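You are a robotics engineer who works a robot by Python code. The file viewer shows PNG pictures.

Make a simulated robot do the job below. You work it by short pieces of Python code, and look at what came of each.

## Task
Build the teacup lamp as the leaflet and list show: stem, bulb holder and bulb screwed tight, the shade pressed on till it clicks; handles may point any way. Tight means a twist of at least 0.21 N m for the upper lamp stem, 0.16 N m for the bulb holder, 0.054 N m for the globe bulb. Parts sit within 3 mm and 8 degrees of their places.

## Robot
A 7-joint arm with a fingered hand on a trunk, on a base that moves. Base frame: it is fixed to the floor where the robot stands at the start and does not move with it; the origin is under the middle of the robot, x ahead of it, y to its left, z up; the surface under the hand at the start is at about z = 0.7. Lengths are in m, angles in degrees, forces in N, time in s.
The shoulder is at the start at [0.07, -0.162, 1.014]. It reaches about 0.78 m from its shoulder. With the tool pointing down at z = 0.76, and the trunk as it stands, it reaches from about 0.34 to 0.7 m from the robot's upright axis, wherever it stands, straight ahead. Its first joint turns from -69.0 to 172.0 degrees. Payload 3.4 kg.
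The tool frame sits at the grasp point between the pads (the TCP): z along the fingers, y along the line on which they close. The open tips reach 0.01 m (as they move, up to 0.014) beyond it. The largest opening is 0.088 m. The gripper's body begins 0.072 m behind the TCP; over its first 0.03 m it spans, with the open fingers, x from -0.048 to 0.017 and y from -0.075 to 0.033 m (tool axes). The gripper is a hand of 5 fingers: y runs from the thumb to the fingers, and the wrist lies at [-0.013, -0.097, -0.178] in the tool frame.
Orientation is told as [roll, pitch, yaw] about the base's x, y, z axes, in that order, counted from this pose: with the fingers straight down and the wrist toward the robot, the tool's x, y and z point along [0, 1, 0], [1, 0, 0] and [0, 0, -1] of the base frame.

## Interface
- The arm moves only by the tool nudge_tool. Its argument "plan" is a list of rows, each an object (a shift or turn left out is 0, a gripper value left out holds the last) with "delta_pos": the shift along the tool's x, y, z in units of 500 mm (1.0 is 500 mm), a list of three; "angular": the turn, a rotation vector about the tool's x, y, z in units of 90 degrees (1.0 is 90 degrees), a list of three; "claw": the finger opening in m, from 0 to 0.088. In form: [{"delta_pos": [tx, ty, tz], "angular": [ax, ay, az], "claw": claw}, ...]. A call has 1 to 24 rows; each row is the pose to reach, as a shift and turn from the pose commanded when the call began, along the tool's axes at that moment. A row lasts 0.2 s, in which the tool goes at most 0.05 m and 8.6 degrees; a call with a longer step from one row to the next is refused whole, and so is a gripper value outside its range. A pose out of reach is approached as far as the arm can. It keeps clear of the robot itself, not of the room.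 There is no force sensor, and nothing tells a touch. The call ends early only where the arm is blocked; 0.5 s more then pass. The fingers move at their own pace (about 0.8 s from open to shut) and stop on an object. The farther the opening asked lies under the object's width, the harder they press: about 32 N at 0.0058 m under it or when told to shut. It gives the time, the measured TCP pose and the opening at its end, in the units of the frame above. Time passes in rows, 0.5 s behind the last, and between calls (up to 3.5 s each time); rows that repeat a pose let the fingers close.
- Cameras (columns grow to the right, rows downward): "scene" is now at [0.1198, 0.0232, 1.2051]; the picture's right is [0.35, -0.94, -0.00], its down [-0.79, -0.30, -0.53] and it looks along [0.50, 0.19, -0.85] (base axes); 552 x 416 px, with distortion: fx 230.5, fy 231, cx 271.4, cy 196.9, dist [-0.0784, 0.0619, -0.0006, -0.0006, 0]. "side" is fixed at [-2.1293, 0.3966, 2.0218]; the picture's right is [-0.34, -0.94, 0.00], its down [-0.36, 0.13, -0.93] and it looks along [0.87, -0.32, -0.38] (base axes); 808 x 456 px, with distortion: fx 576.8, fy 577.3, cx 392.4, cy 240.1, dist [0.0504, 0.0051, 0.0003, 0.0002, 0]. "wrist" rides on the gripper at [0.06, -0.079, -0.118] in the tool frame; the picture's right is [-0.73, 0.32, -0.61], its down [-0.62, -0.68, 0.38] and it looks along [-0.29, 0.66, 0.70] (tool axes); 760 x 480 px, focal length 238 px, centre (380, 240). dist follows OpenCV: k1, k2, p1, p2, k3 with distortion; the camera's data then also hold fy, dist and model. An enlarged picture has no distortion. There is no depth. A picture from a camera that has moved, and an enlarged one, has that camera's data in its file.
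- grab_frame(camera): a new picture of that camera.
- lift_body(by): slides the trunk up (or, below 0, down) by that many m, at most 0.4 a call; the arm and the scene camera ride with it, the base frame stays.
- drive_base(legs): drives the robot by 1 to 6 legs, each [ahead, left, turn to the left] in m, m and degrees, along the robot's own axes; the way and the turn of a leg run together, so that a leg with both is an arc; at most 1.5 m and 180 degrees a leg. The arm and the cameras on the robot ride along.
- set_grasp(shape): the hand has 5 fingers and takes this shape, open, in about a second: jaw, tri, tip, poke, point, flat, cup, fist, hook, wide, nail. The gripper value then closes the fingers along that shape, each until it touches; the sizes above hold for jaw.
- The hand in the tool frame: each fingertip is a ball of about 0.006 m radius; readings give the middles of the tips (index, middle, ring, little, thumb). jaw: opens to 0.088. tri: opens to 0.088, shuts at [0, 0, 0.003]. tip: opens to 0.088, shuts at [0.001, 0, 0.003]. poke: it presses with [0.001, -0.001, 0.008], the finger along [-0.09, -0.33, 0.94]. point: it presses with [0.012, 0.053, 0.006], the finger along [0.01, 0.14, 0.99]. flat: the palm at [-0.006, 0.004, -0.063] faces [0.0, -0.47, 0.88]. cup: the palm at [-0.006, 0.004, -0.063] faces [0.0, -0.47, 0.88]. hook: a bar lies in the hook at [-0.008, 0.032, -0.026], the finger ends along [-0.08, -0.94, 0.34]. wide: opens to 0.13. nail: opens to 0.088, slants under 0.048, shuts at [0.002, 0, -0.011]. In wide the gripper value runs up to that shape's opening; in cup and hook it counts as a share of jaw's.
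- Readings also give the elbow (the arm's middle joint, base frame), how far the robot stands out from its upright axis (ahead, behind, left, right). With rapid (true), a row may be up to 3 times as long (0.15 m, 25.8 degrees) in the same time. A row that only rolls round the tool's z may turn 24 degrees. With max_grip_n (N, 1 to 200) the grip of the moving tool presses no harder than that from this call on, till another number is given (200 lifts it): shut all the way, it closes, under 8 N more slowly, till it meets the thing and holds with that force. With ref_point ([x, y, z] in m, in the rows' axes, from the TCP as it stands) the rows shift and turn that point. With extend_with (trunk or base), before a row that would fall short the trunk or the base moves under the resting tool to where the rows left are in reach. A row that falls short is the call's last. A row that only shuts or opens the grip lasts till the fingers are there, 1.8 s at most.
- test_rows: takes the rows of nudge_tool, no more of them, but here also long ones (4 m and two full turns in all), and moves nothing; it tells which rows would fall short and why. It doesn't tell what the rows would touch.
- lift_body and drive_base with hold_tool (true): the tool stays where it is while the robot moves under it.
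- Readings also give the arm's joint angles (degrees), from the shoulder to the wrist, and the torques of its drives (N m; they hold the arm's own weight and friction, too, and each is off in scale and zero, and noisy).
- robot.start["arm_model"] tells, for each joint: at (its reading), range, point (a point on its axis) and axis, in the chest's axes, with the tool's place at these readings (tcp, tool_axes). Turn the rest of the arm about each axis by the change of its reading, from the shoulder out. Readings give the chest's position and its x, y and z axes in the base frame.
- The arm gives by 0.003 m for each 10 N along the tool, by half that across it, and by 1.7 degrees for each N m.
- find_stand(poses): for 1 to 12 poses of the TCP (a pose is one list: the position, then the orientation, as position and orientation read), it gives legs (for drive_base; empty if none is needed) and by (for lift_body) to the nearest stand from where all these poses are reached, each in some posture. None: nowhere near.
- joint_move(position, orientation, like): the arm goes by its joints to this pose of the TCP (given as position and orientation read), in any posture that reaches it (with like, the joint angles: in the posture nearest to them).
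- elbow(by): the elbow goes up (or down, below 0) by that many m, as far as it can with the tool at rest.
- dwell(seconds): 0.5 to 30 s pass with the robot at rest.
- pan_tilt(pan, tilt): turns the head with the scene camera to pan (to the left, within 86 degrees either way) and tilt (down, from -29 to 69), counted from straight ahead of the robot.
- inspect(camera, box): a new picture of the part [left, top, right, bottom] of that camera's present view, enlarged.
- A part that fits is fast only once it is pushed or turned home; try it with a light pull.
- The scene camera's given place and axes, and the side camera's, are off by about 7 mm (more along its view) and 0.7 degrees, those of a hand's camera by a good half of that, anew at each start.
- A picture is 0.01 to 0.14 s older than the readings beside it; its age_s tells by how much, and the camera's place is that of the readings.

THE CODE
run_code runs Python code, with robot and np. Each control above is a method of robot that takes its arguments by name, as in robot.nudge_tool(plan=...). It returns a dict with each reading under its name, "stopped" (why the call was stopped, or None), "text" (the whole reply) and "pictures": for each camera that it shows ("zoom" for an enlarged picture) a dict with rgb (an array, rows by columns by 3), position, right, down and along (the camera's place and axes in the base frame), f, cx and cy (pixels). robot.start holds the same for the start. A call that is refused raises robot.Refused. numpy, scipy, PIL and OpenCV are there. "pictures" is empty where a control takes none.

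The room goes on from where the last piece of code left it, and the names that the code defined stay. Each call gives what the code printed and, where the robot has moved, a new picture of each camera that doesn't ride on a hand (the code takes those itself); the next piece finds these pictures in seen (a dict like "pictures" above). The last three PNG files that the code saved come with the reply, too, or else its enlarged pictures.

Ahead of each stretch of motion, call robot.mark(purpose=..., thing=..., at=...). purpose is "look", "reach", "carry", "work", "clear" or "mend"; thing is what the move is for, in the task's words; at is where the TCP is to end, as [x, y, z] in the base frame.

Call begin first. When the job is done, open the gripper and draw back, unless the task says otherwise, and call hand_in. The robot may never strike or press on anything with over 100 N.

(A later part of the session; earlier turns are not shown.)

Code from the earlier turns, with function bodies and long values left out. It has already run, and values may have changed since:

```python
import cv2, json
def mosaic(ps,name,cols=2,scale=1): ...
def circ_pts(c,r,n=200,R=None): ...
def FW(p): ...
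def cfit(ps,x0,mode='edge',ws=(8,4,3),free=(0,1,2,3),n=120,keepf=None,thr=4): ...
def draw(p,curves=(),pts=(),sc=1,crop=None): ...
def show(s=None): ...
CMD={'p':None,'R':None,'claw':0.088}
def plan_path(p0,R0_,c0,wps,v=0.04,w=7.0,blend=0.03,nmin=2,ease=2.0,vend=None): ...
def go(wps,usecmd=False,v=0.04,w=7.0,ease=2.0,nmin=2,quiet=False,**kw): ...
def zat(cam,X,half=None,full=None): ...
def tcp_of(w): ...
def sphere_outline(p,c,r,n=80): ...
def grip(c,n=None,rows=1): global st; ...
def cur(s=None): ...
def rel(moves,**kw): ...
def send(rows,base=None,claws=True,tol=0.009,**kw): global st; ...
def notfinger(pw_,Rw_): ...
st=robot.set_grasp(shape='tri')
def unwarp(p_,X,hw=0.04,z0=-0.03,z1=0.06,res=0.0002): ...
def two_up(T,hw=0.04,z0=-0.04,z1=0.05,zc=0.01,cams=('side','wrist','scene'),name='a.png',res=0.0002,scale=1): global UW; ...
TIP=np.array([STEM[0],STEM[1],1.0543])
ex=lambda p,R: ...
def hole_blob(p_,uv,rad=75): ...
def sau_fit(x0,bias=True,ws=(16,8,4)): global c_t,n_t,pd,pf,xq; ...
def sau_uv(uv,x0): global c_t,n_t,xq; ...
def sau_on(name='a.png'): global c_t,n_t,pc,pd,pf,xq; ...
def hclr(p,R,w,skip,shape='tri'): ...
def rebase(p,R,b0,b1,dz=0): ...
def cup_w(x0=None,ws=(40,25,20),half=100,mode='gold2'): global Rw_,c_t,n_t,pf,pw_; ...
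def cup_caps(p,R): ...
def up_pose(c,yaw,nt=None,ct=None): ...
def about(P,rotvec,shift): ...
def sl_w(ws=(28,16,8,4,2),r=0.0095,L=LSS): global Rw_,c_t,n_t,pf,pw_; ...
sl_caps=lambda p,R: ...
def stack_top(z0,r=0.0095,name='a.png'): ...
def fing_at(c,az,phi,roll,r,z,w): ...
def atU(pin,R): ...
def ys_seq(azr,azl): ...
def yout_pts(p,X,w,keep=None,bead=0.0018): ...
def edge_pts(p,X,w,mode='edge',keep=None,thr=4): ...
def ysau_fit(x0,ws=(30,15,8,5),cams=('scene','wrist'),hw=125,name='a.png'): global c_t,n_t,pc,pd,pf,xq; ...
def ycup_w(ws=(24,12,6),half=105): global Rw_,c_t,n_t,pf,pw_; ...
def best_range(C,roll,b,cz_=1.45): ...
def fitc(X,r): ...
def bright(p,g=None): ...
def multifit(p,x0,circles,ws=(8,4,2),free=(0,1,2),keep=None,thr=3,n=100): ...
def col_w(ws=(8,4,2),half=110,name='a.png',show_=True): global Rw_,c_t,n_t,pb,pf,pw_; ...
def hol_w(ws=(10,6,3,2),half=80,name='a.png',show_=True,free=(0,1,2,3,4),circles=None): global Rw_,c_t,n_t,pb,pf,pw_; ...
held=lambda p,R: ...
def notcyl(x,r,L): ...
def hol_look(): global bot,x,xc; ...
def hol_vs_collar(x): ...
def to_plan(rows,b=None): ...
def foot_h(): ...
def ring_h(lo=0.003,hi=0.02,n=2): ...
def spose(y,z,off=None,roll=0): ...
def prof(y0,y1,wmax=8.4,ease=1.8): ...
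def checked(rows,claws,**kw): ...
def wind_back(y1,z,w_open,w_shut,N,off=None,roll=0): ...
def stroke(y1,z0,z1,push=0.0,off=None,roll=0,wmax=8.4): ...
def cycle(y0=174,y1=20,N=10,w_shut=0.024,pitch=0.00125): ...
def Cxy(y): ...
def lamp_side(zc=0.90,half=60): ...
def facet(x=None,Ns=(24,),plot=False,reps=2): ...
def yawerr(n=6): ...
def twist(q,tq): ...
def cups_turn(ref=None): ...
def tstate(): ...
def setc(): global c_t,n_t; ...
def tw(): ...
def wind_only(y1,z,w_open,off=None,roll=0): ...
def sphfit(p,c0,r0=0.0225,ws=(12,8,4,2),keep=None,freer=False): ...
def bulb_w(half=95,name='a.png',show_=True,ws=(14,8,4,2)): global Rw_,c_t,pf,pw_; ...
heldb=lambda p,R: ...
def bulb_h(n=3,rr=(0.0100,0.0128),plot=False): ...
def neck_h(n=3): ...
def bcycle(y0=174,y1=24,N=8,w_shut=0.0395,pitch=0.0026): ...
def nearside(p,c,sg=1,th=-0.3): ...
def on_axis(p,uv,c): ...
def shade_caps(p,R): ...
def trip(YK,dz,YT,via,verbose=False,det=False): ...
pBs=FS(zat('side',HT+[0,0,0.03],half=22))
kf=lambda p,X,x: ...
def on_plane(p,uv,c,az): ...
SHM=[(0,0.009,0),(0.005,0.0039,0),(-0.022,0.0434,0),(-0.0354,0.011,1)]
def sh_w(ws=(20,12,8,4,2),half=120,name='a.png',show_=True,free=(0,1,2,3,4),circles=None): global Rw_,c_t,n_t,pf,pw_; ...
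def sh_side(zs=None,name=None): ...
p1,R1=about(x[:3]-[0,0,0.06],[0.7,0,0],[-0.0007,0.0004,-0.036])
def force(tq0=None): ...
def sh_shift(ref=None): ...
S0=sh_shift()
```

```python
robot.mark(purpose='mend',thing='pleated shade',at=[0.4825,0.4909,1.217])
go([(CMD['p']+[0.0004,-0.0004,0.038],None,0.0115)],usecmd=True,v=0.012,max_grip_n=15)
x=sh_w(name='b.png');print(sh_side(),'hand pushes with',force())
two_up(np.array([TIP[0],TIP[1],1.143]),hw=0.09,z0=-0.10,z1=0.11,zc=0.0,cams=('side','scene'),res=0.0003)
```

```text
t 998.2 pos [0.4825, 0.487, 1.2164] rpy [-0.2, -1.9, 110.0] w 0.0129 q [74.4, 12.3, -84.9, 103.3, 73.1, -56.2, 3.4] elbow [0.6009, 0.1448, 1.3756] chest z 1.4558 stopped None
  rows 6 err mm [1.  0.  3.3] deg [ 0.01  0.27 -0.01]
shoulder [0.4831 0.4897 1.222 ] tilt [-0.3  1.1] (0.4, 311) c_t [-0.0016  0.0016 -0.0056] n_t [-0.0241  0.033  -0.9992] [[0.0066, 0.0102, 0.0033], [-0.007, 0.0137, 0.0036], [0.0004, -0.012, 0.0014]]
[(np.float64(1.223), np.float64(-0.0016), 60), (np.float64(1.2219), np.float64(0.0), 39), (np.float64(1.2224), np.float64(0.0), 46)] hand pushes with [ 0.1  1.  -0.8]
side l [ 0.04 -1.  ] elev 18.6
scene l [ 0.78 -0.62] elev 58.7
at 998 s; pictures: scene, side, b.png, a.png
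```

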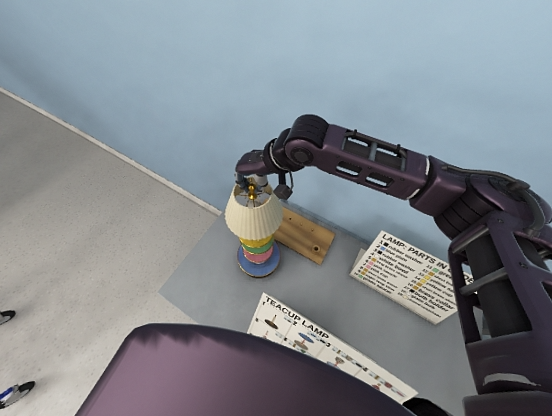

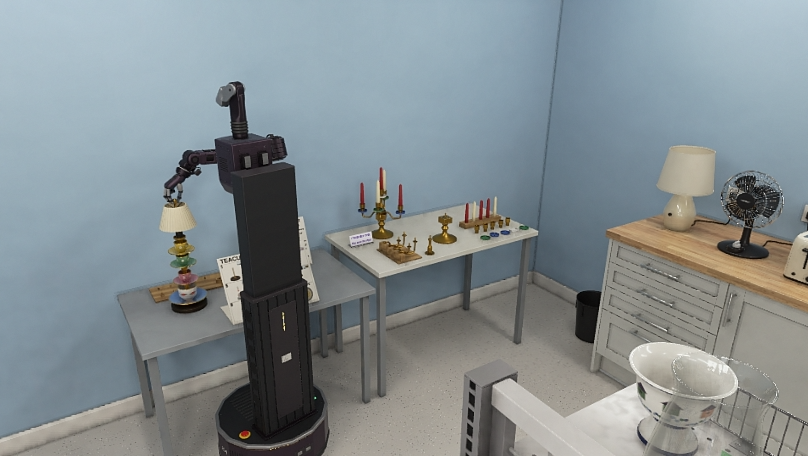

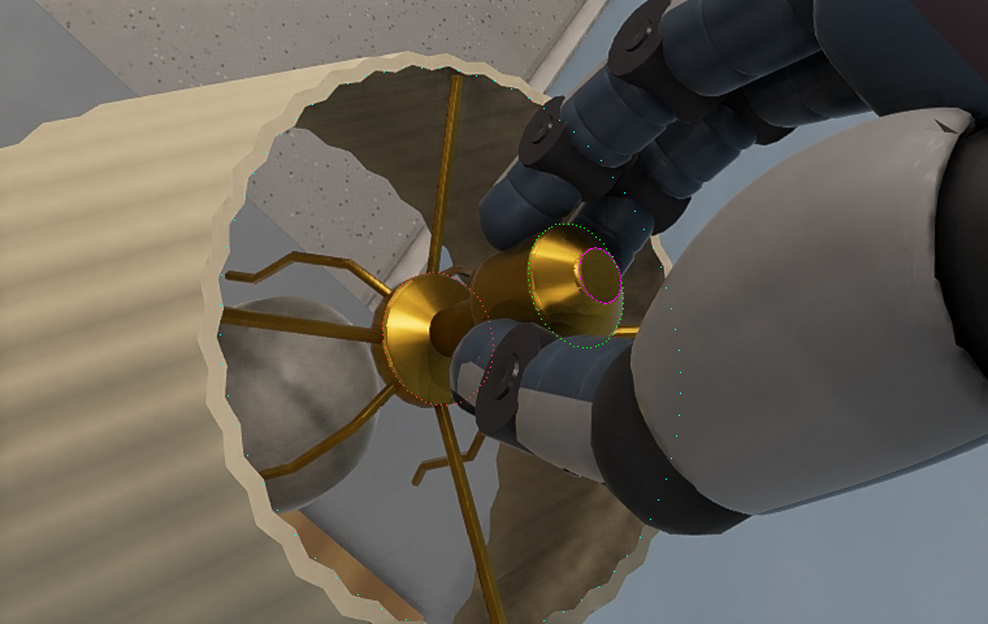

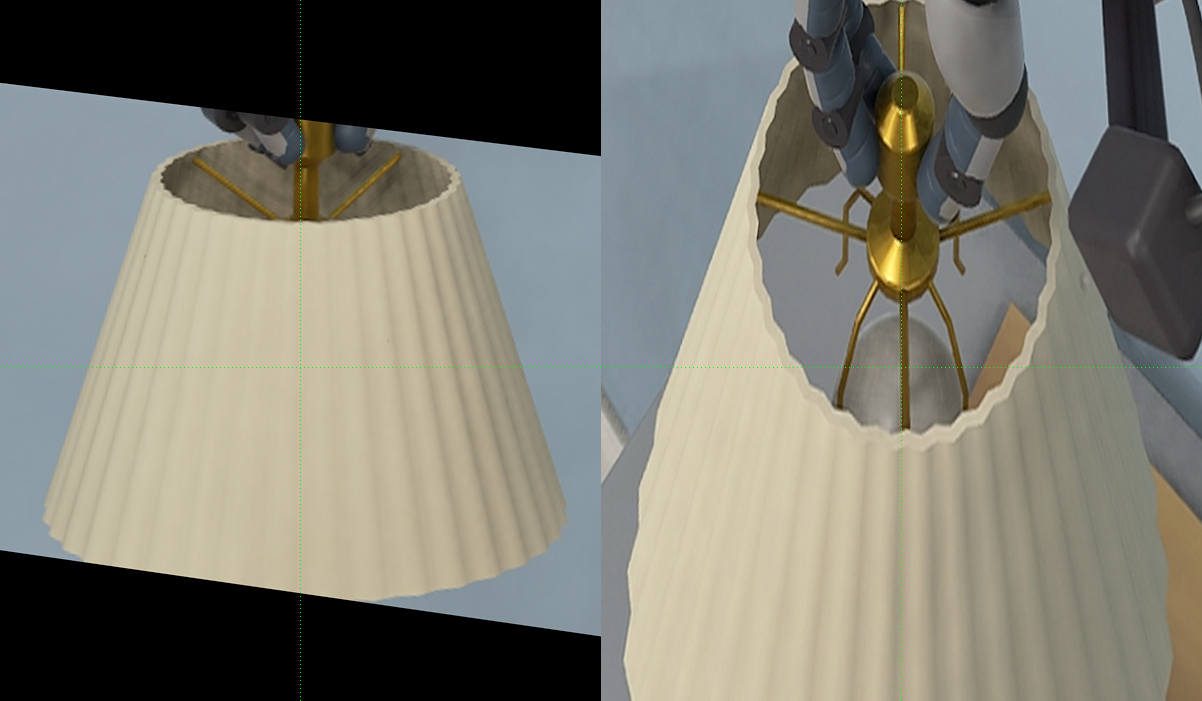

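```python
robot.mark(purpose='work',thing='pleated shade',at=[0.4825,0.4909,1.172])
p0=CMD['p'].copy();s_=np.array([-0.0008,0.0009,0])
go([(p0+s_+[0,0,-0.01],None,None,0.008),(p0+s_+[0,0,-0.036],None,None,0.008),(p0+s_+[0,0,-0.0457],None,None,0.003)],usecmd=True,max_grip_n=17)
x=sh_w(name='b.png');print(sh_side(name='a.png'),sh_shift(S0),'hand pushes with',force())
```

```text
t 1000.7 pos [0.4809, 0.4885, 1.1735] rpy [-0.3, -2.2, 110.1] w 0.013 q [70.7, 12.0, -88.6, 100.7, 69.4, -51.8, 1.8] elbow [0.5925, 0.1462, 1.353] chest z 1.4557 stopped None
  rows 10 err mm [-0.3  0.7  6.4] deg [0.25 0.27 0.01]
shoulder [0.4806 0.4914 1.1816] tilt [-0.3 -0.1] (0.47, 292) c_t [-0.0017  0.0017 -0.0073] n_t [-0.0049  0.0422 -0.9991] [[0.0066, 0.0102, 0.0033], [-0.007, 0.0137, 0.0036], [0.0004, -0.012, 0.0014]]
[(np.float64(1.1815), np.float64(-0.0001), 60), (np.float64(1.1809), np.float64(0.0), 34), (np.float64(1.1807), np.float64(0.0), 46)] side -1.45 up -0.14 mm tilt 0.79 hand pushes with [-1.2  0.8 -6.7]
at 1001 s; pictures: scene, side, b.png, a.png
```

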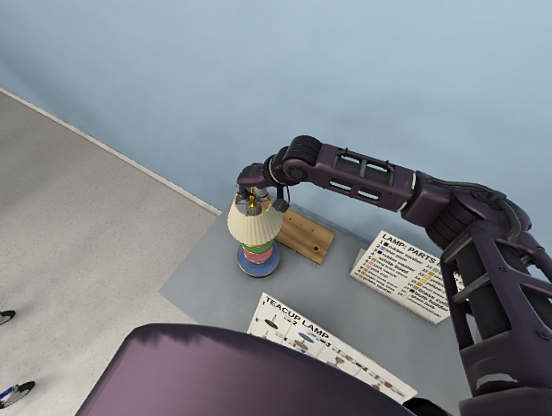

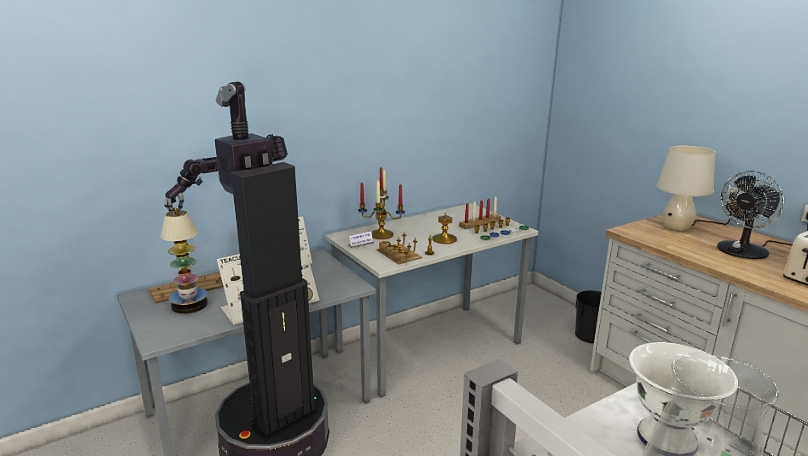

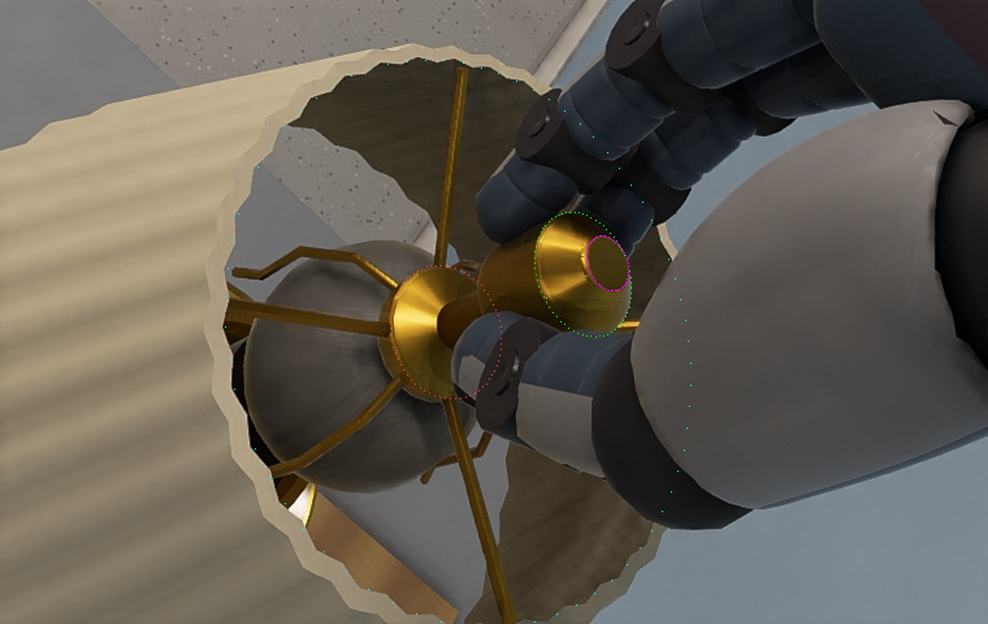

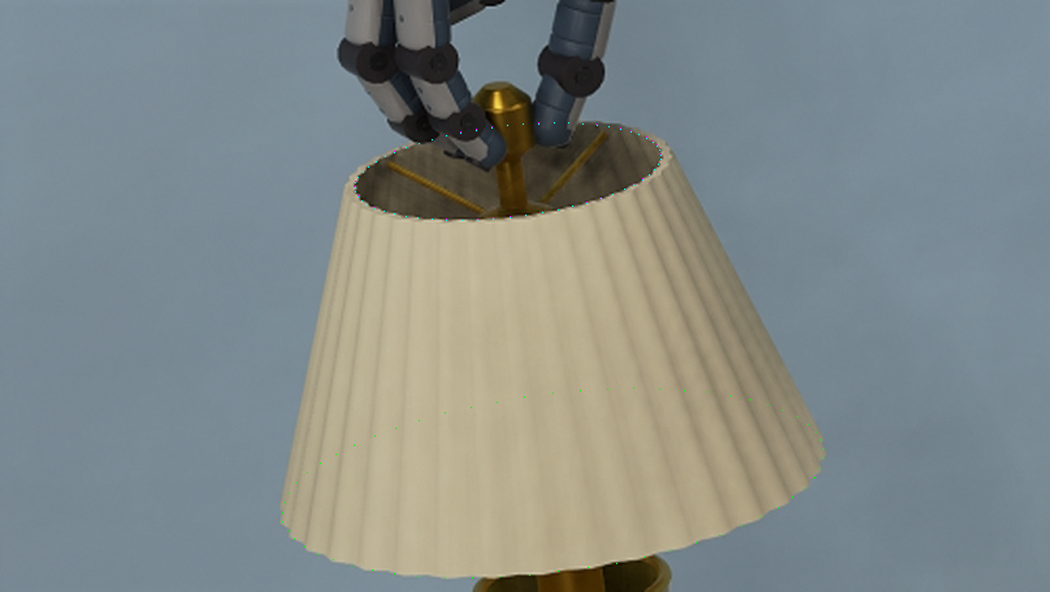

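```python
grip(0.025,17)
S1=sh_shift();print('released',sh_side(),force())
pc=CMD['p']+[0.0007,0.0011,0];pc[2]=1.196
go([(pc,None,0.025,0.014),(pc+[0,0,0.0005],None,0.003,0.0004)],usecmd=True,ease=1.5)
p,R=cur();c_t=R.T@(np.array([TIP[0],TIP[1],1.181])-p);n_t=R.T@[0,0,1.]
x=sh_w(name='b.png',circles=SHM[2:],free=(0,1,2));print(sh_side(1.181,name='a.png'),sh_shift(S1),force())
```

```text
grip w 0.0254 tips [[0.0072, 0.018, 0.0028], [-0.0066, 0.0184, 0.0029], [-0.0203, -0.0037, -0.0483], [-0.031, -0.006, -0.0536], [-0.0008, -0.019, 0.0017]] stopped None
released [(np.float64(1.1816), np.float64(-0.0001), 60), (np.float64(1.181), np.float64(0.0), 27), (np.float64(1.1808), np.float64(0.0), 46)] [-0.1  0.2 -0.8]
t 1004.3 pos [0.4816, 0.4891, 1.1995] rpy [-0.2, -1.9, 110.0] w 0.0048 q [73.3, 11.9, -86.6, 102.0, 72.0, -54.3, 2.8] elbow [0.6002, 0.1448, 1.3674] chest z 1.4557 stopped None
  rows 5 err mm [0.1 0.2 3.5] deg [0.02 0.25 0.05]
shoulder [0.4812 0.491  1.1816] tilt [0. 0.] (0.47, 158) c_t [-0.0004  0.0001  0.0191] n_t [-0.0041  0.035  -0.9994] [[0.0054, 0.0035, 0.002], [-0.0082, 0.0039, 0.0025], [-0.0002, -0.002, 0.0001]]
[(np.float64(1.1816), np.float64(-0.0001), 60), (np.float64(1.1809), np.float64(0.0), 38), (np.float64(1.1808), np.float64(0.0), 46)] side 0.00 up 0.01 mm tilt -0.01 [ 0.3  0.4 -0.8]
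at 1004 s; pictures: scene, side, b.png, a.png
```

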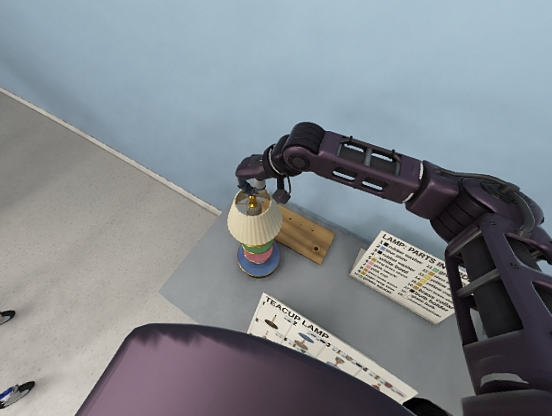

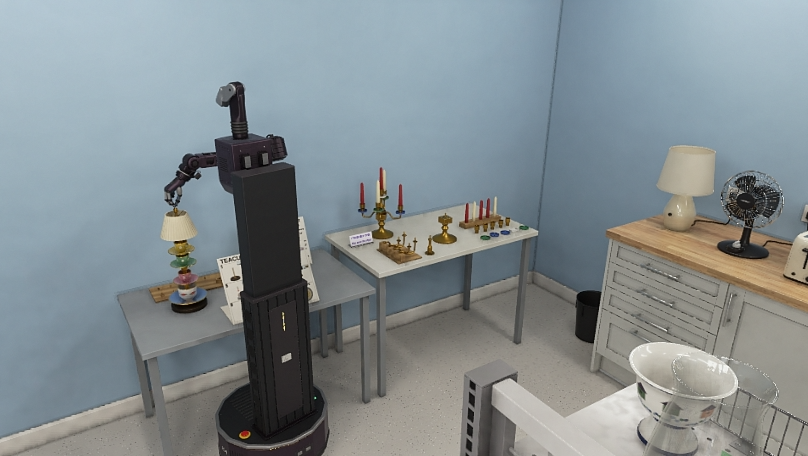

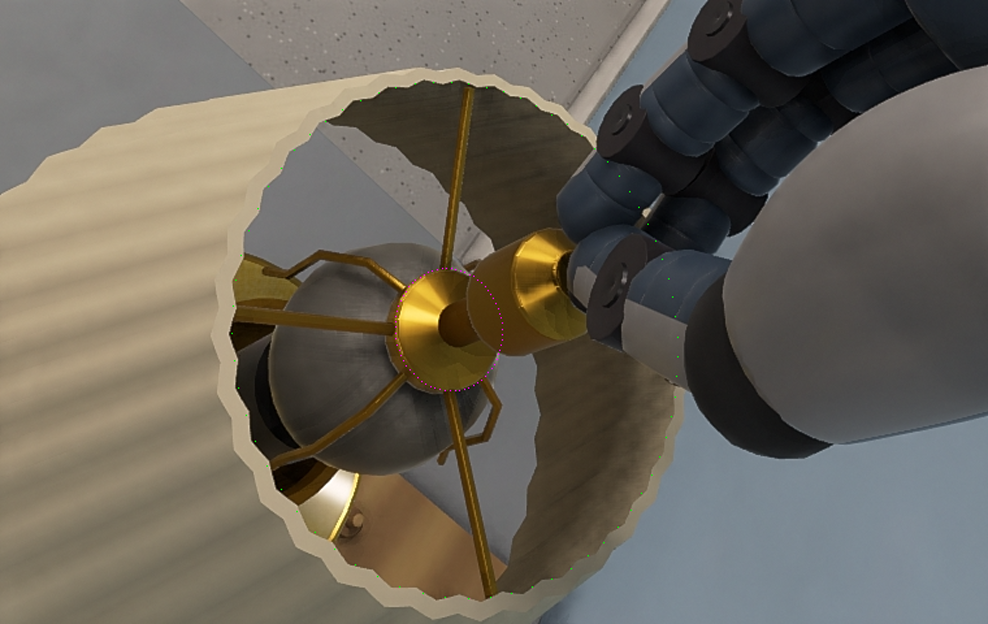

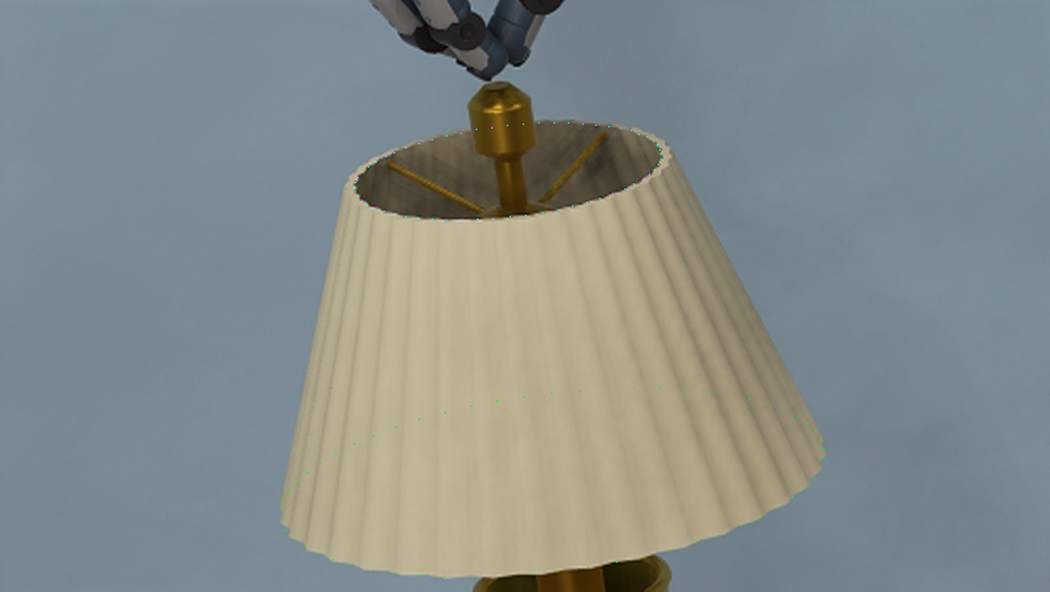

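```python
TQ0=np.array(st['joint torques'])
rel([[0.0004,-0.0003,-0.0143]],v=0.004)
print(sh_side(1.181,name='a.png'),sh_shift(S1),'hand pushes with',force(),np.array(st['fingertips'])[[0,1,4]].tolist())
mosaic([zat('wrist',np.array([TIP[0],TIP[1],1.17]),half=100)['rgb']],'b.png',cols=1)
```

```text
time: 1005.8
position: [0.4811, 0.49, 1.1913]
orientation: [-0.5, -2.4, 110.1]
grip_width: 0.0044
shape: tri
fingertips: [[0.0069, 0.0062, 0.0034], [-0.0066, 0.0071, 0.0031], [-0.0207, -0.0062, -0.0465], [-0.0296, -0.0071, -0.052], [-0.0001, -0.0086, 0.0029]]
joint angles: [72.2, 12.0, -87.1, 101.3, 71.0, -53.2, 2.1]
joint torques: [8.42, -0.68, 0.87, 0.15, 0.42, -0.94, 0.14]
elbow: [0.5956, 0.1441, 1.3647]
joints allow a turn about the tool's z of: [110.0, -80.0]
trunk travel left (down, up): [-0.942, -0.002]
robot x, y, heading: [0.1863, 0.1803, 23.3]
stands out: [0.451, 0.261, 0.261, 0.261]
chest position: [0.1863, 0.183, 1.456]
chest axes: [[0.9194, 0.3933, -0.0002], [-0.3933, 0.9194, 0.0007], [0.0004, -0.0006, 1.0]]
head pan, tilt: [20.6, 57.7]
Traceback (most recent call last):
  File "code391", line 2, in <module>
    rel([[0.0004,-0.0003,-0.0143]],v=0.004)
    ~~~^^^^^^^^^^^^^^^^^^^^^^^^^^^^^^^^^^^^
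  File "code35", line 9, in rel
    return go([(CMD['p']+np.array(m[0] if isinstance(m,tuple) else m),None)+((m[1],) if isinstance(m,tuple) else ()) for m in moves],usecmd=True,**kw)
  File "code21", line 45, in go
    ok=send(rows,b,claws=hasclaw,**kw)
  File "code65", line 23, in send
    print(st['text']);resync();raise Short('off by %.1f mm %.1f deg'%(np.linalg.norm(pe-p0)*1e3,ang))
                               ^^^^^^^^^^^^^^^^^^^^^^^^^^^^^^^^^^^^^^^^^^^^^^^^^^^^^^^^^^^^^^^^^^^^^^
Short: off by 9.9 mm 0.5 deg
at 1006 s; pictures: scene, side
```

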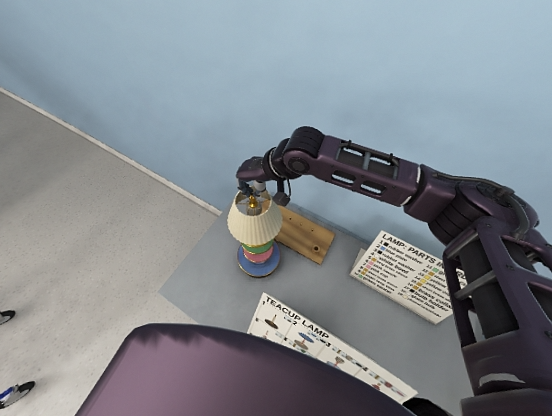

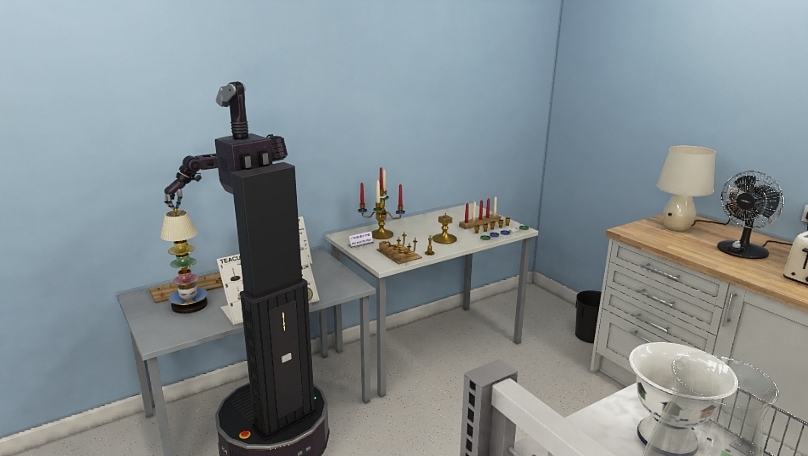

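```python
CMD['p']=pc+[0.0004,-0.0003,0.0005-0.0143];CMD['R']=R1
print(sh_side(1.181,name='a.png'),sh_shift(S1),'hand pushes with',force())
mosaic([zat('wrist',np.array([TIP[0],TIP[1],1.17]),half=100)['rgb']],'b.png',cols=1)
```

```text
[(np.float64(1.1814), np.float64(-0.0002), 60), (np.float64(1.1809), np.float64(0.0), 38), (np.float64(1.1807), np.float64(0.0), 46)] side 0.02 up -0.09 mm tilt 0.12 hand pushes with [ -2.1  -1.9 -12.7]
at 1006 s; pictures: a.png, b.png
```

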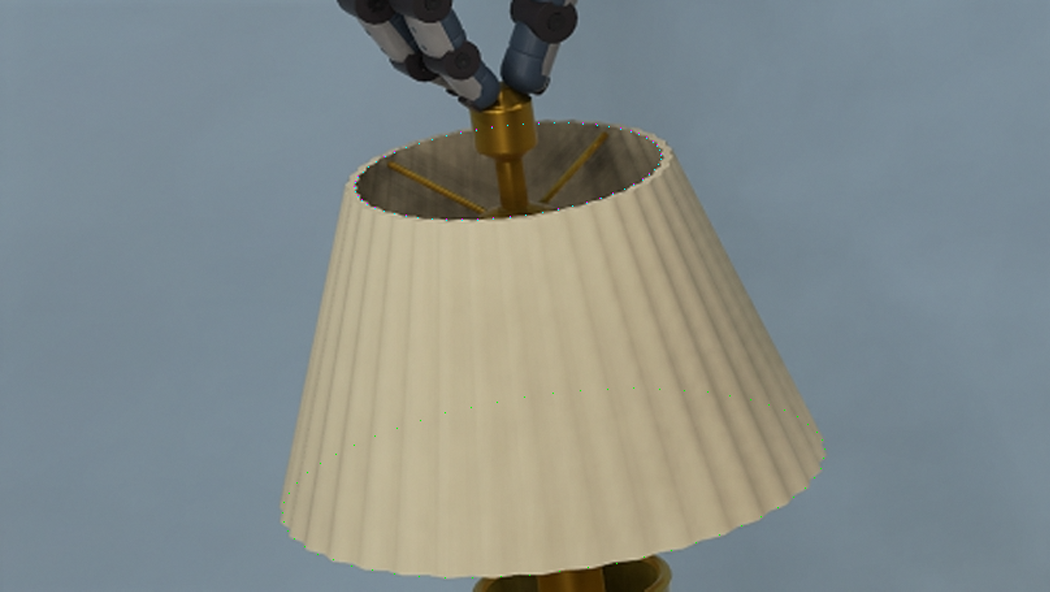

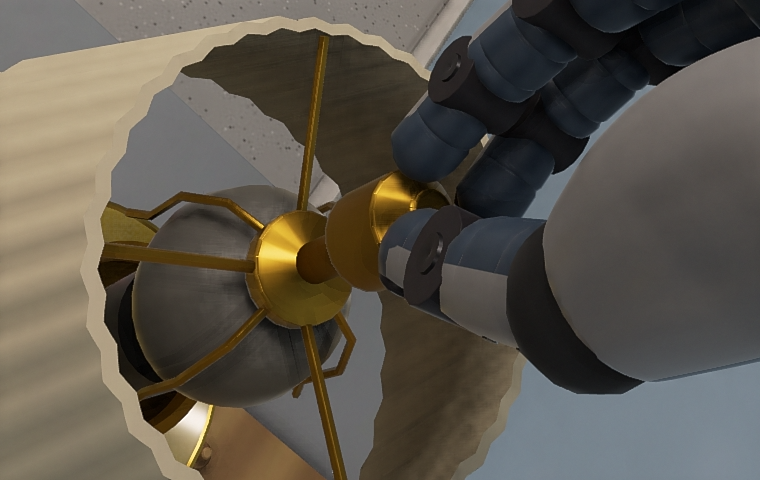

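```python
T=np.array([TIP[0],TIP[1],1.12]);im,s,z,l=unwarp(pBs,T,0.03,-0.04,0.03,0.0001)
g=cv2.GaussianBlur(im.astype('f4'),(0,0),1.5);m=g[...,0]-g[...,2];th=(np.median(m[250:350,250:350])+np.median(m[:20]))/2;M=m>th
top=z[np.argmax(M[:,295:310].mean(1)>0.5)];wid=M[:560].sum(1)*0.1;iw=np.where(wid>wid.max()-0.3)[0];print('bulb outline top',T[2]+top,'widest',wid.max(),'at',T[2]+z[int(iw.mean())],'-> true top about',T[2]+z[int(iw.mean())]+(top-z[int(iw.mean())])*np.cos(np.radians(19)))
zz=zat('wrist',np.array([TIP[0],TIP[1],1.135]),half=70);pf=FW(zz);pw_,Rw_=tcp_of(zz);nf=notfinger(pw_,Rw_);pb=bright(pf,1.6)
xs=multifit(pb,[0.4815,0.491,1.1812],SHM[2:],ws=(20,12,6,3),keep=nf,n=160);Cs=list(multifit.C);print('shoulder by wrist',xs,multifit.err)
c=xs[:3]-[0,0,0.0385];y=cfit([pb],list(c)+[0.011],'edge',(5,3,2),free=(2,),keepf=nearside(pb,c,1,0.4));print('hub lower edge',y[2],y[2]-xs[2],cfit.err);Cs.append(circ_pts(y[:3],0.011,60))
X=sphere_outline(pb,np.r_[xs[:2],1.1195],0.0225,160);best=[]
for zc in np.arange(1.112,1.127,0.0005):
    X=sphere_outline(pb,np.r_[xs[:2],zc],0.0225,160);v=pb['position']-X.mean(0);v[2]=0;v/=np.linalg.norm(v);k=((X-X.mean(0))@v>0.004)
    E=edge_pts(pb,X,3,'edge',k,3);d=np.c_[(E[:,0]-pb['cx'])/pb['f'],(E[:,1]-pb['cy'])/pb['f'],np.ones(len(E))]@np.array([pb['right'],pb['down'],pb['along']]);d/=np.linalg.norm(d,axis=1)[:,None]
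    best.append((int((np.abs(np.linalg.norm(np.cross(d,np.r_[xs[:2],zc]-pb['position']),axis=1)-0.0223)<0.0003).sum()),round(float(zc),4)))
print(sorted(best)[-4:]);zc=max(best)[1];Cs.append(sphere_outline(pb,np.r_[xs[:2],zc],0.0223,80))
mosaic([draw(pb,Cs)],'a.png',cols=1,scale=1.5)
```

```text
bulb outline top 1.1420000000000001 widest 44.0 at 1.1179000000000003 -> true top about 1.1406869976719438
shoulder by wrist [0.4809 0.4898 1.1841 0.     0.    ] (0.9, 90)
hub lower edge 1.1441377454252402 -0.039988338875224905 (0.6179205616610006, 39)
[(42, 1.1235), (50, 1.122), (57, 1.1225), (59, 1.123)]
at 1006 s; pictures: a.png
```

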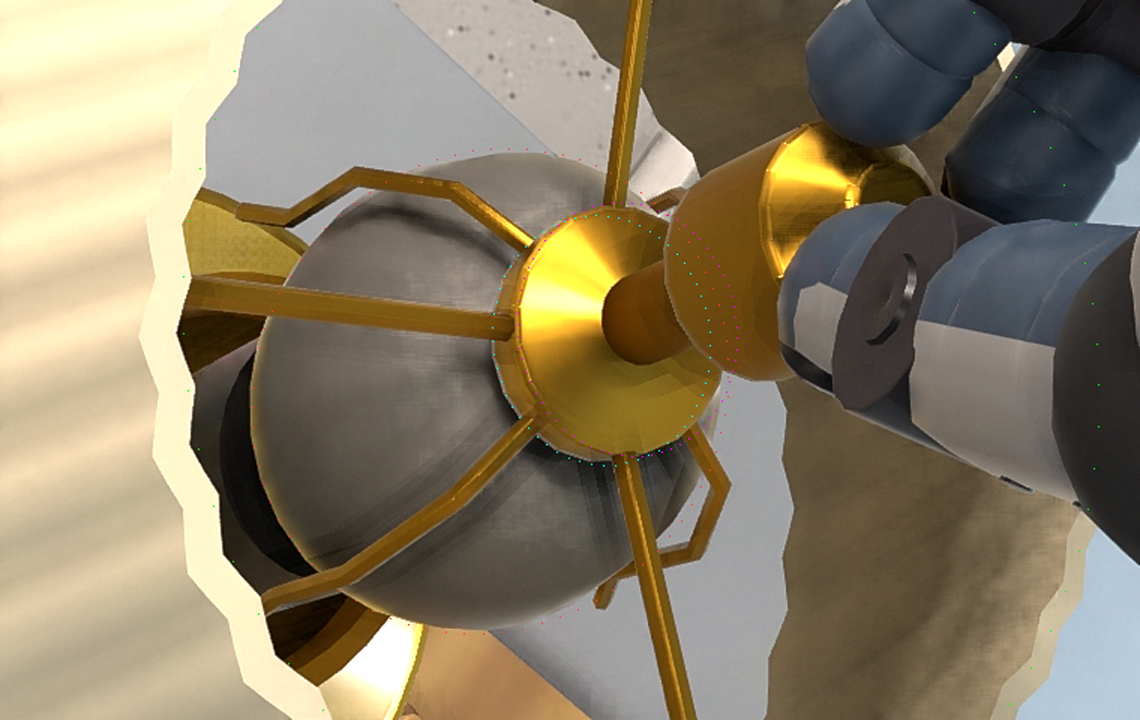

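```python
rows=plan_path(CMD['p'],CMD['R'],CMD['claw'],[(CMD['p']+[0.0006,0.0006,-0.0045],None)],v=0.003)
send(rows,(CMD['p'],CMD['R']),claws=False,tol=0.02,max_grip_n=28);show()
print(sh_side(1.181,name='a.png'),sh_shift(S1),'hand pushes with',force(),(cur()[0]-CMD['p'])*1e3,np.array(st['fingertips'])[[0,1,4]].tolist())
```

```text
t 1006.9 pos [0.4829, 0.4919, 1.1909] rpy [-0.7, -2.6, 109.9] w 0.0035 q [72.0, 11.8, -87.1, 101.0, 70.6, -53.0, 2.0] elbow [0.597, 0.1435, 1.3559] chest z 1.456 stopped None
[(np.float64(1.1813), np.float64(-0.0002), 60), (np.float64(1.181), np.float64(0.0), 38), (np.float64(1.1806), np.float64(0.0), 46)] side 0.07 up -0.18 mm tilt -0.01 hand pushes with [ -4.2   0.1 -23.3] [ 0.3365  1.9821 13.2385] [[0.0069, 0.0062, 0.0034], [-0.0068, 0.0083, 0.0035], [-0.0001, -0.0086, 0.0029]]
at 1007 s; pictures: scene, side, a.png
```

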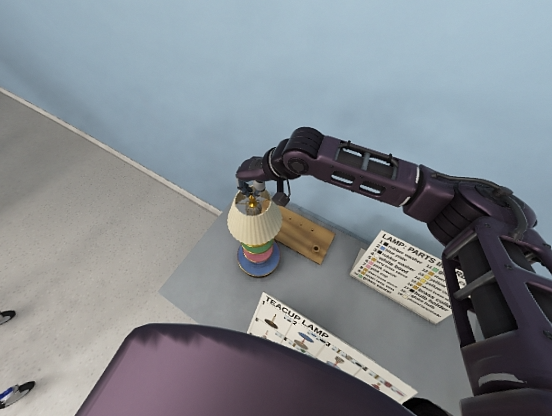

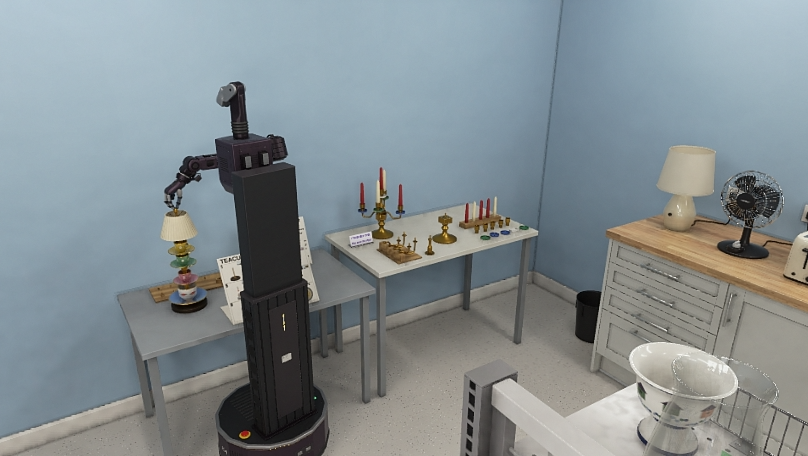

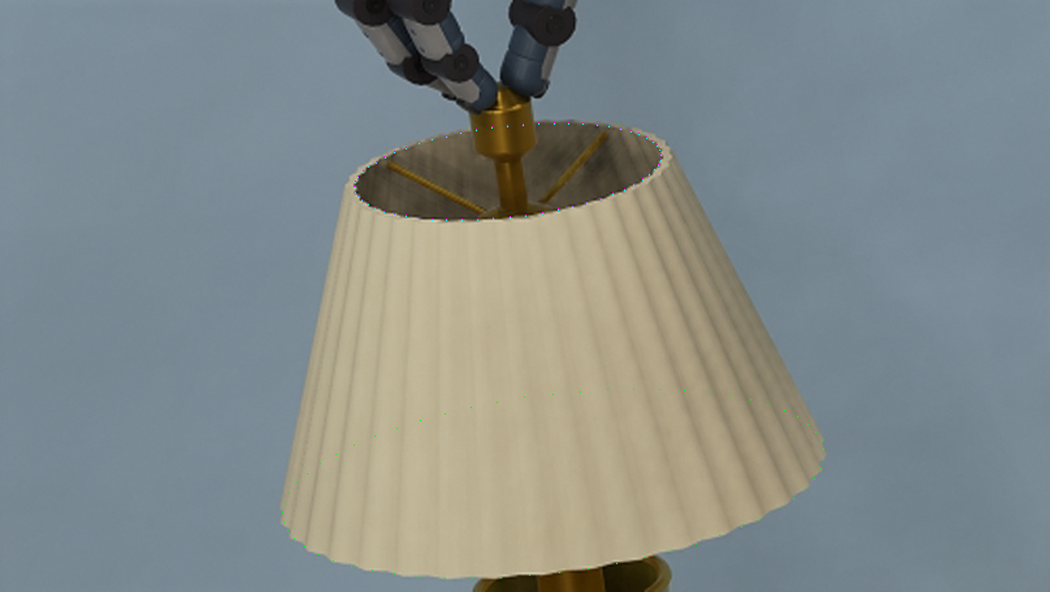

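```python
p0=CMD['p'].copy();pk=np.array([p0[0]-0.0008,p0[1]+0.0002,1.1725])
rows=plan_path(p0,CMD['R'],CMD['claw'],[([pk[0],pk[1],1.191],None,CMD['claw'],0.007),([pk[0],pk[1],1.192],None,0.026,0.0005),(pk,None,0.026,0.008)],ease=1.2)
send(rows,(CMD['p'],CMD['R']),claws=True,max_grip_n=8);show();TQ0=np.array(st['joint torques'])
grip(0.0135,8);c_t=np.array([-0.001,0.0015,-0.005])
x=sh_w(name='b.png');print(sh_shift(S1),'hand pushes with',force(),((cur()[0]-CMD['p'])*1e3).round(1))
```

```text
t 1009.0 pos [0.4814, 0.4905, 1.1776] rpy [-0.1, -1.9, 110.1] w 0.0228 q [70.6, 11.7, -87.9, 100.3, 69.8, -52.6, 1.3] elbow [0.5941, 0.1425, 1.355] chest z 1.456 stopped None
grip w 0.0122 tips [[0.0064, 0.0129, 0.0034], [-0.0065, 0.0132, 0.0035], [-0.0207, -0.0062, -0.0465], [-0.0311, -0.0073, -0.0524], [0.0003, -0.0146, 0.003]] stopped None
shoulder [0.4833 0.4932 1.1811] tilt [-0.4 -0. ] (0.41, 329) c_t [-0.0002  0.0009 -0.0049] n_t [-0.0075  0.041  -0.9991] [[0.0064, 0.0129, 0.0034], [-0.0065, 0.0132, 0.0035], [0.0003, -0.0146, 0.003]]
side 0.01 up -0.03 mm tilt -0.04 hand pushes with [-0.4 -0.1  0.9] [1.1 1.6 4.4]
at 1010 s; pictures: scene, side, b.png
```

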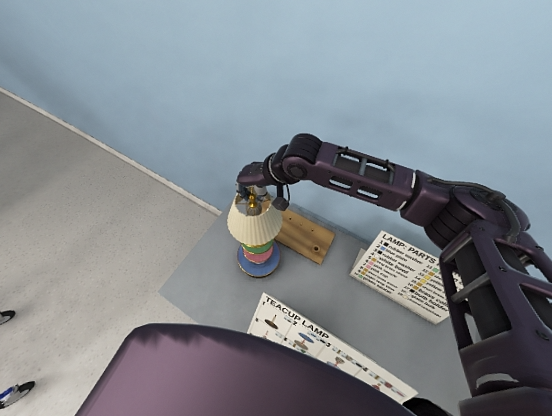

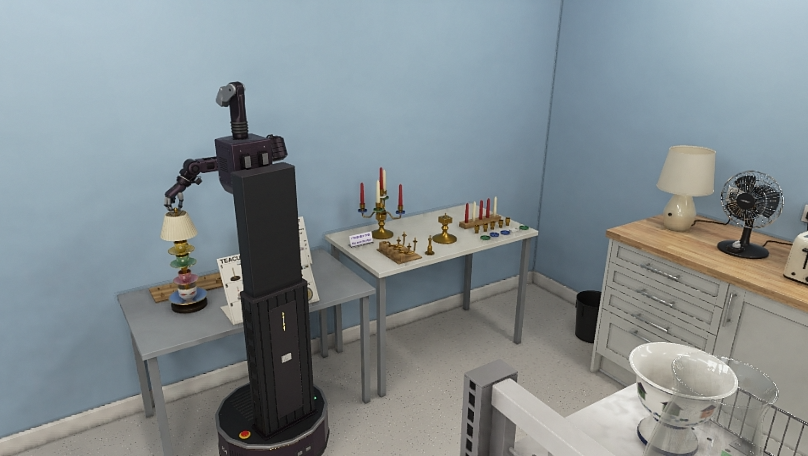

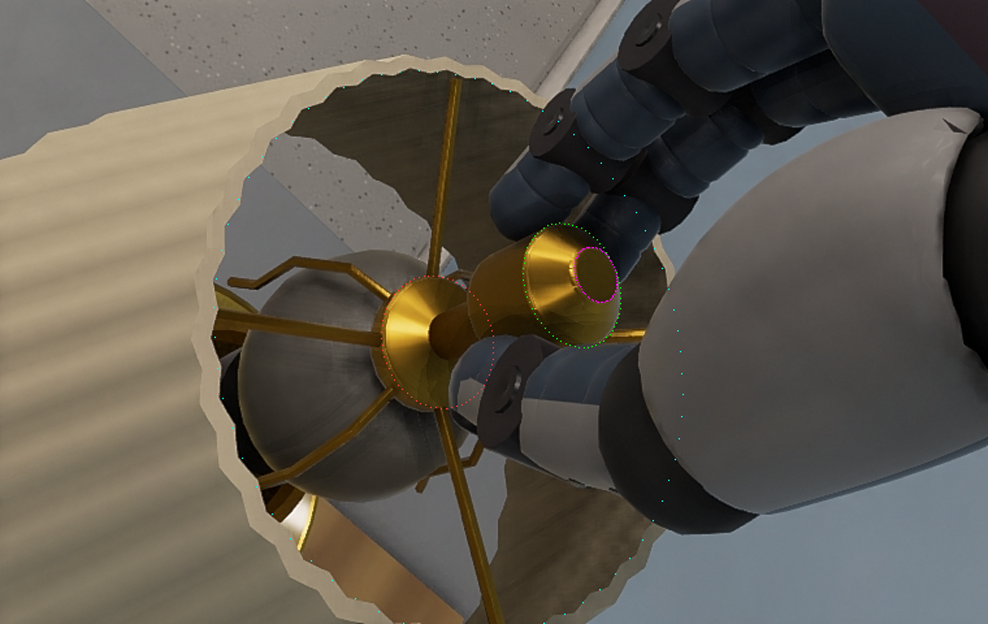

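```python
grip(0.0135,8) if False else None
rel([[0,0,0.0016]],v=0.002)
x=sh_w(name='b.png');print(sh_shift(S1),'hand pushes with',force(),((cur()[0]-CMD['p'])*1e3).round(1),st['joint torques'],TQ0)
```

```text
t 1010.9 pos [0.4829, 0.4894, 1.1769] rpy [-0.1, -1.9, 110.0] w 0.0129 q [70.7, 11.9, -87.8, 100.6, 69.9, -52.7, 1.5] elbow [0.5967, 0.1438, 1.3523] chest z 1.456 stopped None
  rows 3 err mm [1.2 0.1 3.8] deg [-0.02  0.28  0.06]
shoulder [0.4823 0.4918 1.1826] tilt [-0.4  0.1] (0.38, 334) c_t [-0.0004  0.0013 -0.0036] n_t [-0.0088  0.0405 -0.9991] [[0.0064, 0.0129, 0.0034], [-0.0071, 0.0127, 0.0033], [0.0003, -0.0146, 0.003]]
side 0.01 up -0.01 mm tilt 0.01 hand pushes with [-0.4 -0.2  1.8] [1.2 0.1 3.8] [14.78, -3.06, 5.35, 1.41, 0.05, 0.61, 0.23] [13.85 -1.95  4.89  1.14 -0.02  0.53  0.24]
at 1011 s; pictures: scene, side, b.png
```

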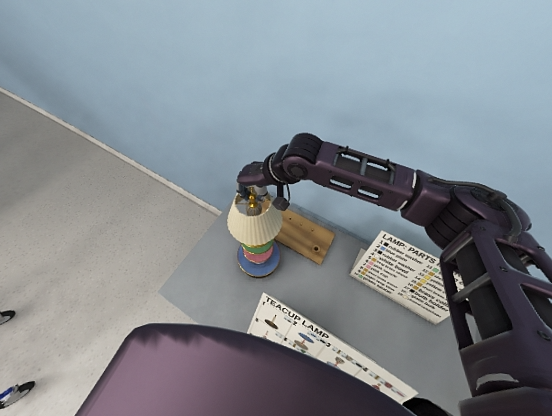

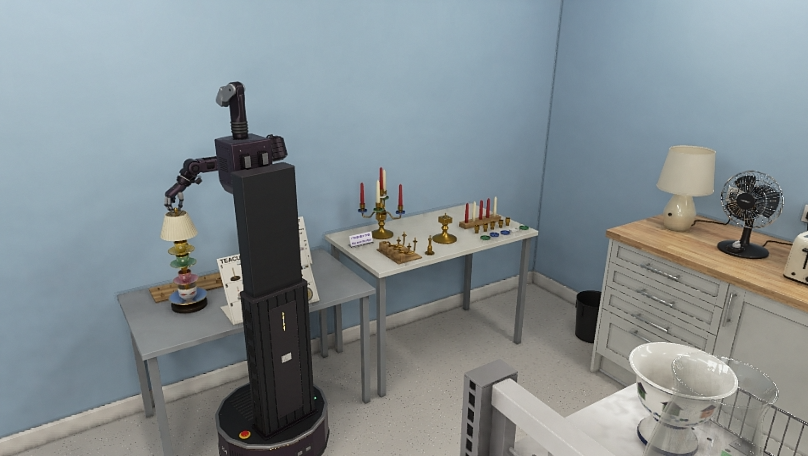

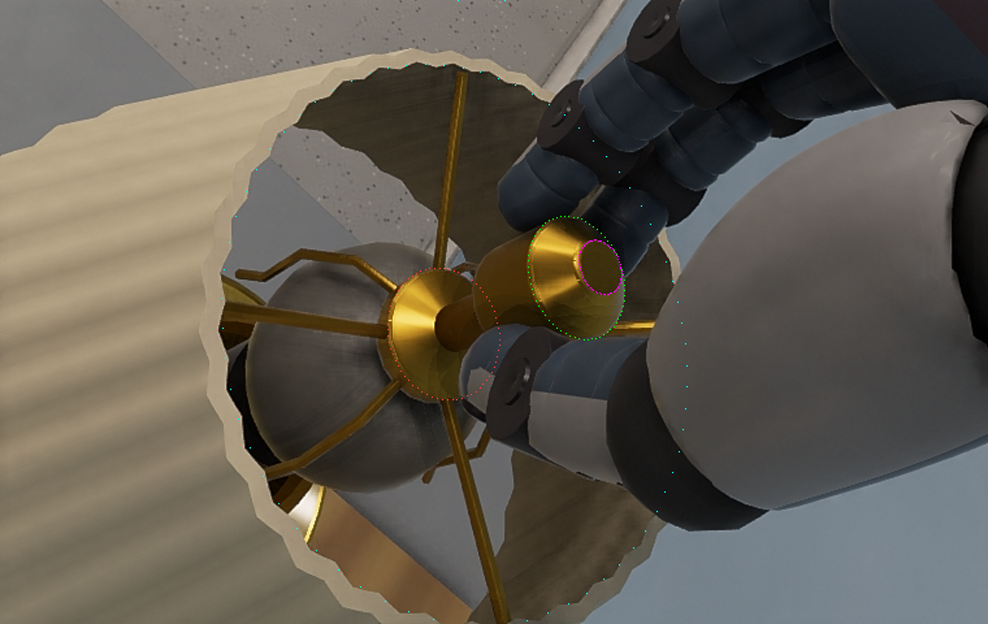

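```python
grip(0.0118,12);print(force(),((cur()[0]-CMD['p'])*1e3).round(1))
rel([[0,0,0.0017]],v=0.002)
TQS=np.array([14.53,-2.37,5.29,1.22,0.05,0.52,0.23])
x=sh_w(name='b.png');print(sh_shift(S1),'pull over empty hand',force(),'over carried shade',force(TQS),((cur()[0]-CMD['p'])*1e3).round(1),st['joint torques'])
```

```text
grip w 0.0111 tips [[0.0079, 0.0122, 0.0043], [-0.0071, 0.0127, 0.0033], [-0.0207, -0.0062, -0.0465], [-0.0311, -0.0073, -0.0524], [-0.0002, -0.0134, 0.0033]] stopped None
[-0.6 -0.5  0.8] [1.3 0.3 4. ]
t 1012.8 pos [0.483, 0.4892, 1.1797] rpy [-0.1, -1.9, 110.0] w 0.0127 q [70.8, 11.8, -87.7, 100.5, 70.1, -52.8, 1.4] elbow [0.5959, 0.1439, 1.3568] chest z 1.456 stopped None
  rows 3 err mm [1.1 0.3 3.8] deg [0.02 0.3  0.06]
shoulder [0.4817 0.492  1.1819] tilt [-0.5  0.3] (0.45, 324) c_t [-0.      0.0011 -0.0023] n_t [-0.0115  0.0415 -0.9991] [[0.0066, 0.0126, 0.0035], [-0.007, 0.0118, 0.0032], [-0.0002, -0.0134, 0.0033]]
side 0.02 up 0.06 mm tilt -0.03 pull over empty hand [-0.1 -0.2  2.2] over carried shade [-0.1  0.6  0.6] [1.1 0.3 3.8] [14.84, -2.07, 5.07, 1.79, -0.06, 0.76, 0.3]
at 1013 s; pictures: scene, side, b.png
```

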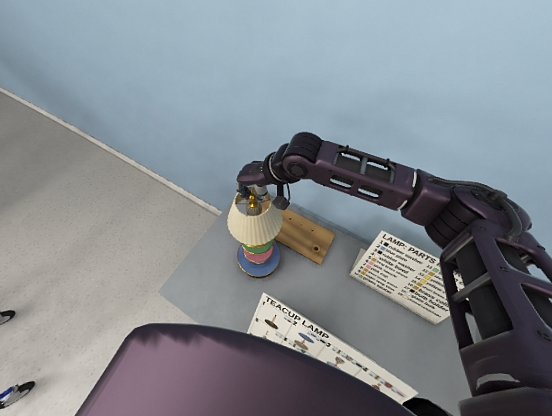

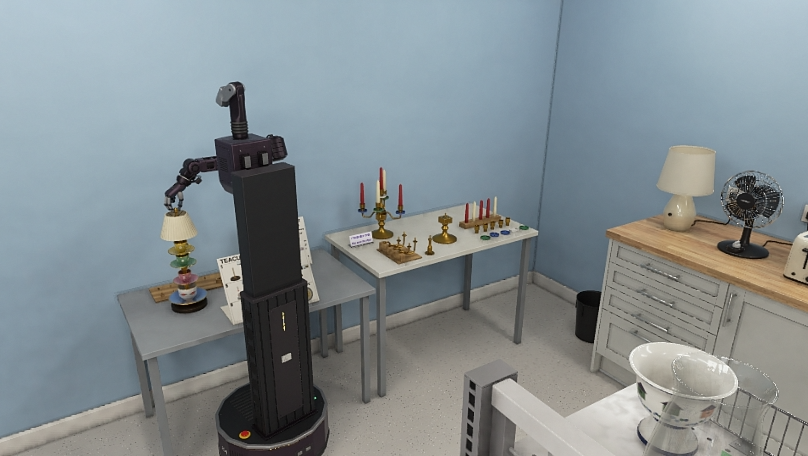

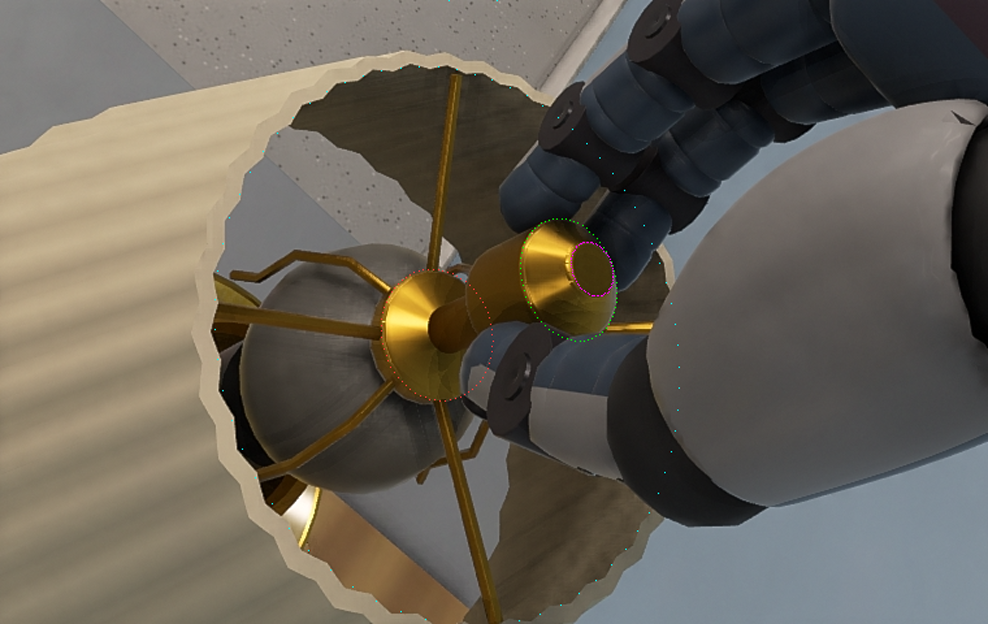

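```python
rel([[0,0,0.001]],v=0.002)
x=sh_w(name='b.png',show_=False);print(sh_shift(S1),'pull over empty hand',force(),'over carried shade',force(TQS),((cur()[0]-CMD['p'])*1e3).round(1),st['joint torques'],sh_side(1.181,name='a.png'))
```

```text
t 1013.9 pos [0.4818, 0.4901, 1.18] rpy [-0.1, -1.9, 110.0] w 0.0112 q [70.9, 11.8, -87.6, 100.6, 70.1, -53.0, 1.6] elbow [0.5959, 0.1439, 1.3568] chest z 1.456 stopped None
  rows 3 err mm [0.6 1.1 3.6] deg [-0.    0.31  0.  ]
shoulder [0.4818 0.4928 1.1821] tilt [-0.6  0.3] (0.44, 294) c_t [ 0.      0.0011 -0.0013] n_t [-0.0112  0.0431 -0.999 ] [[0.0066, 0.0126, 0.0035], [-0.0066, 0.0127, 0.0029], [-0.0002, -0.0134, 0.0033]]
side 0.03 up -0.06 mm tilt -0.07 pull over empty hand [-0.8  1.   2.1] over carried shade [-0.8  1.7  0.5] [0.6 1.1 3.6] [15.05, -3.56, 5.57, 1.34, 0.08, 0.86, 0.32] [(np.float64(1.1815), np.float64(-0.0001), 60), (np.float64(1.181), np.float64(0.0), 35), (np.float64(1.1807), np.float64(0.0), 46)]
at 1014 s; pictures: scene, side, a.png
```

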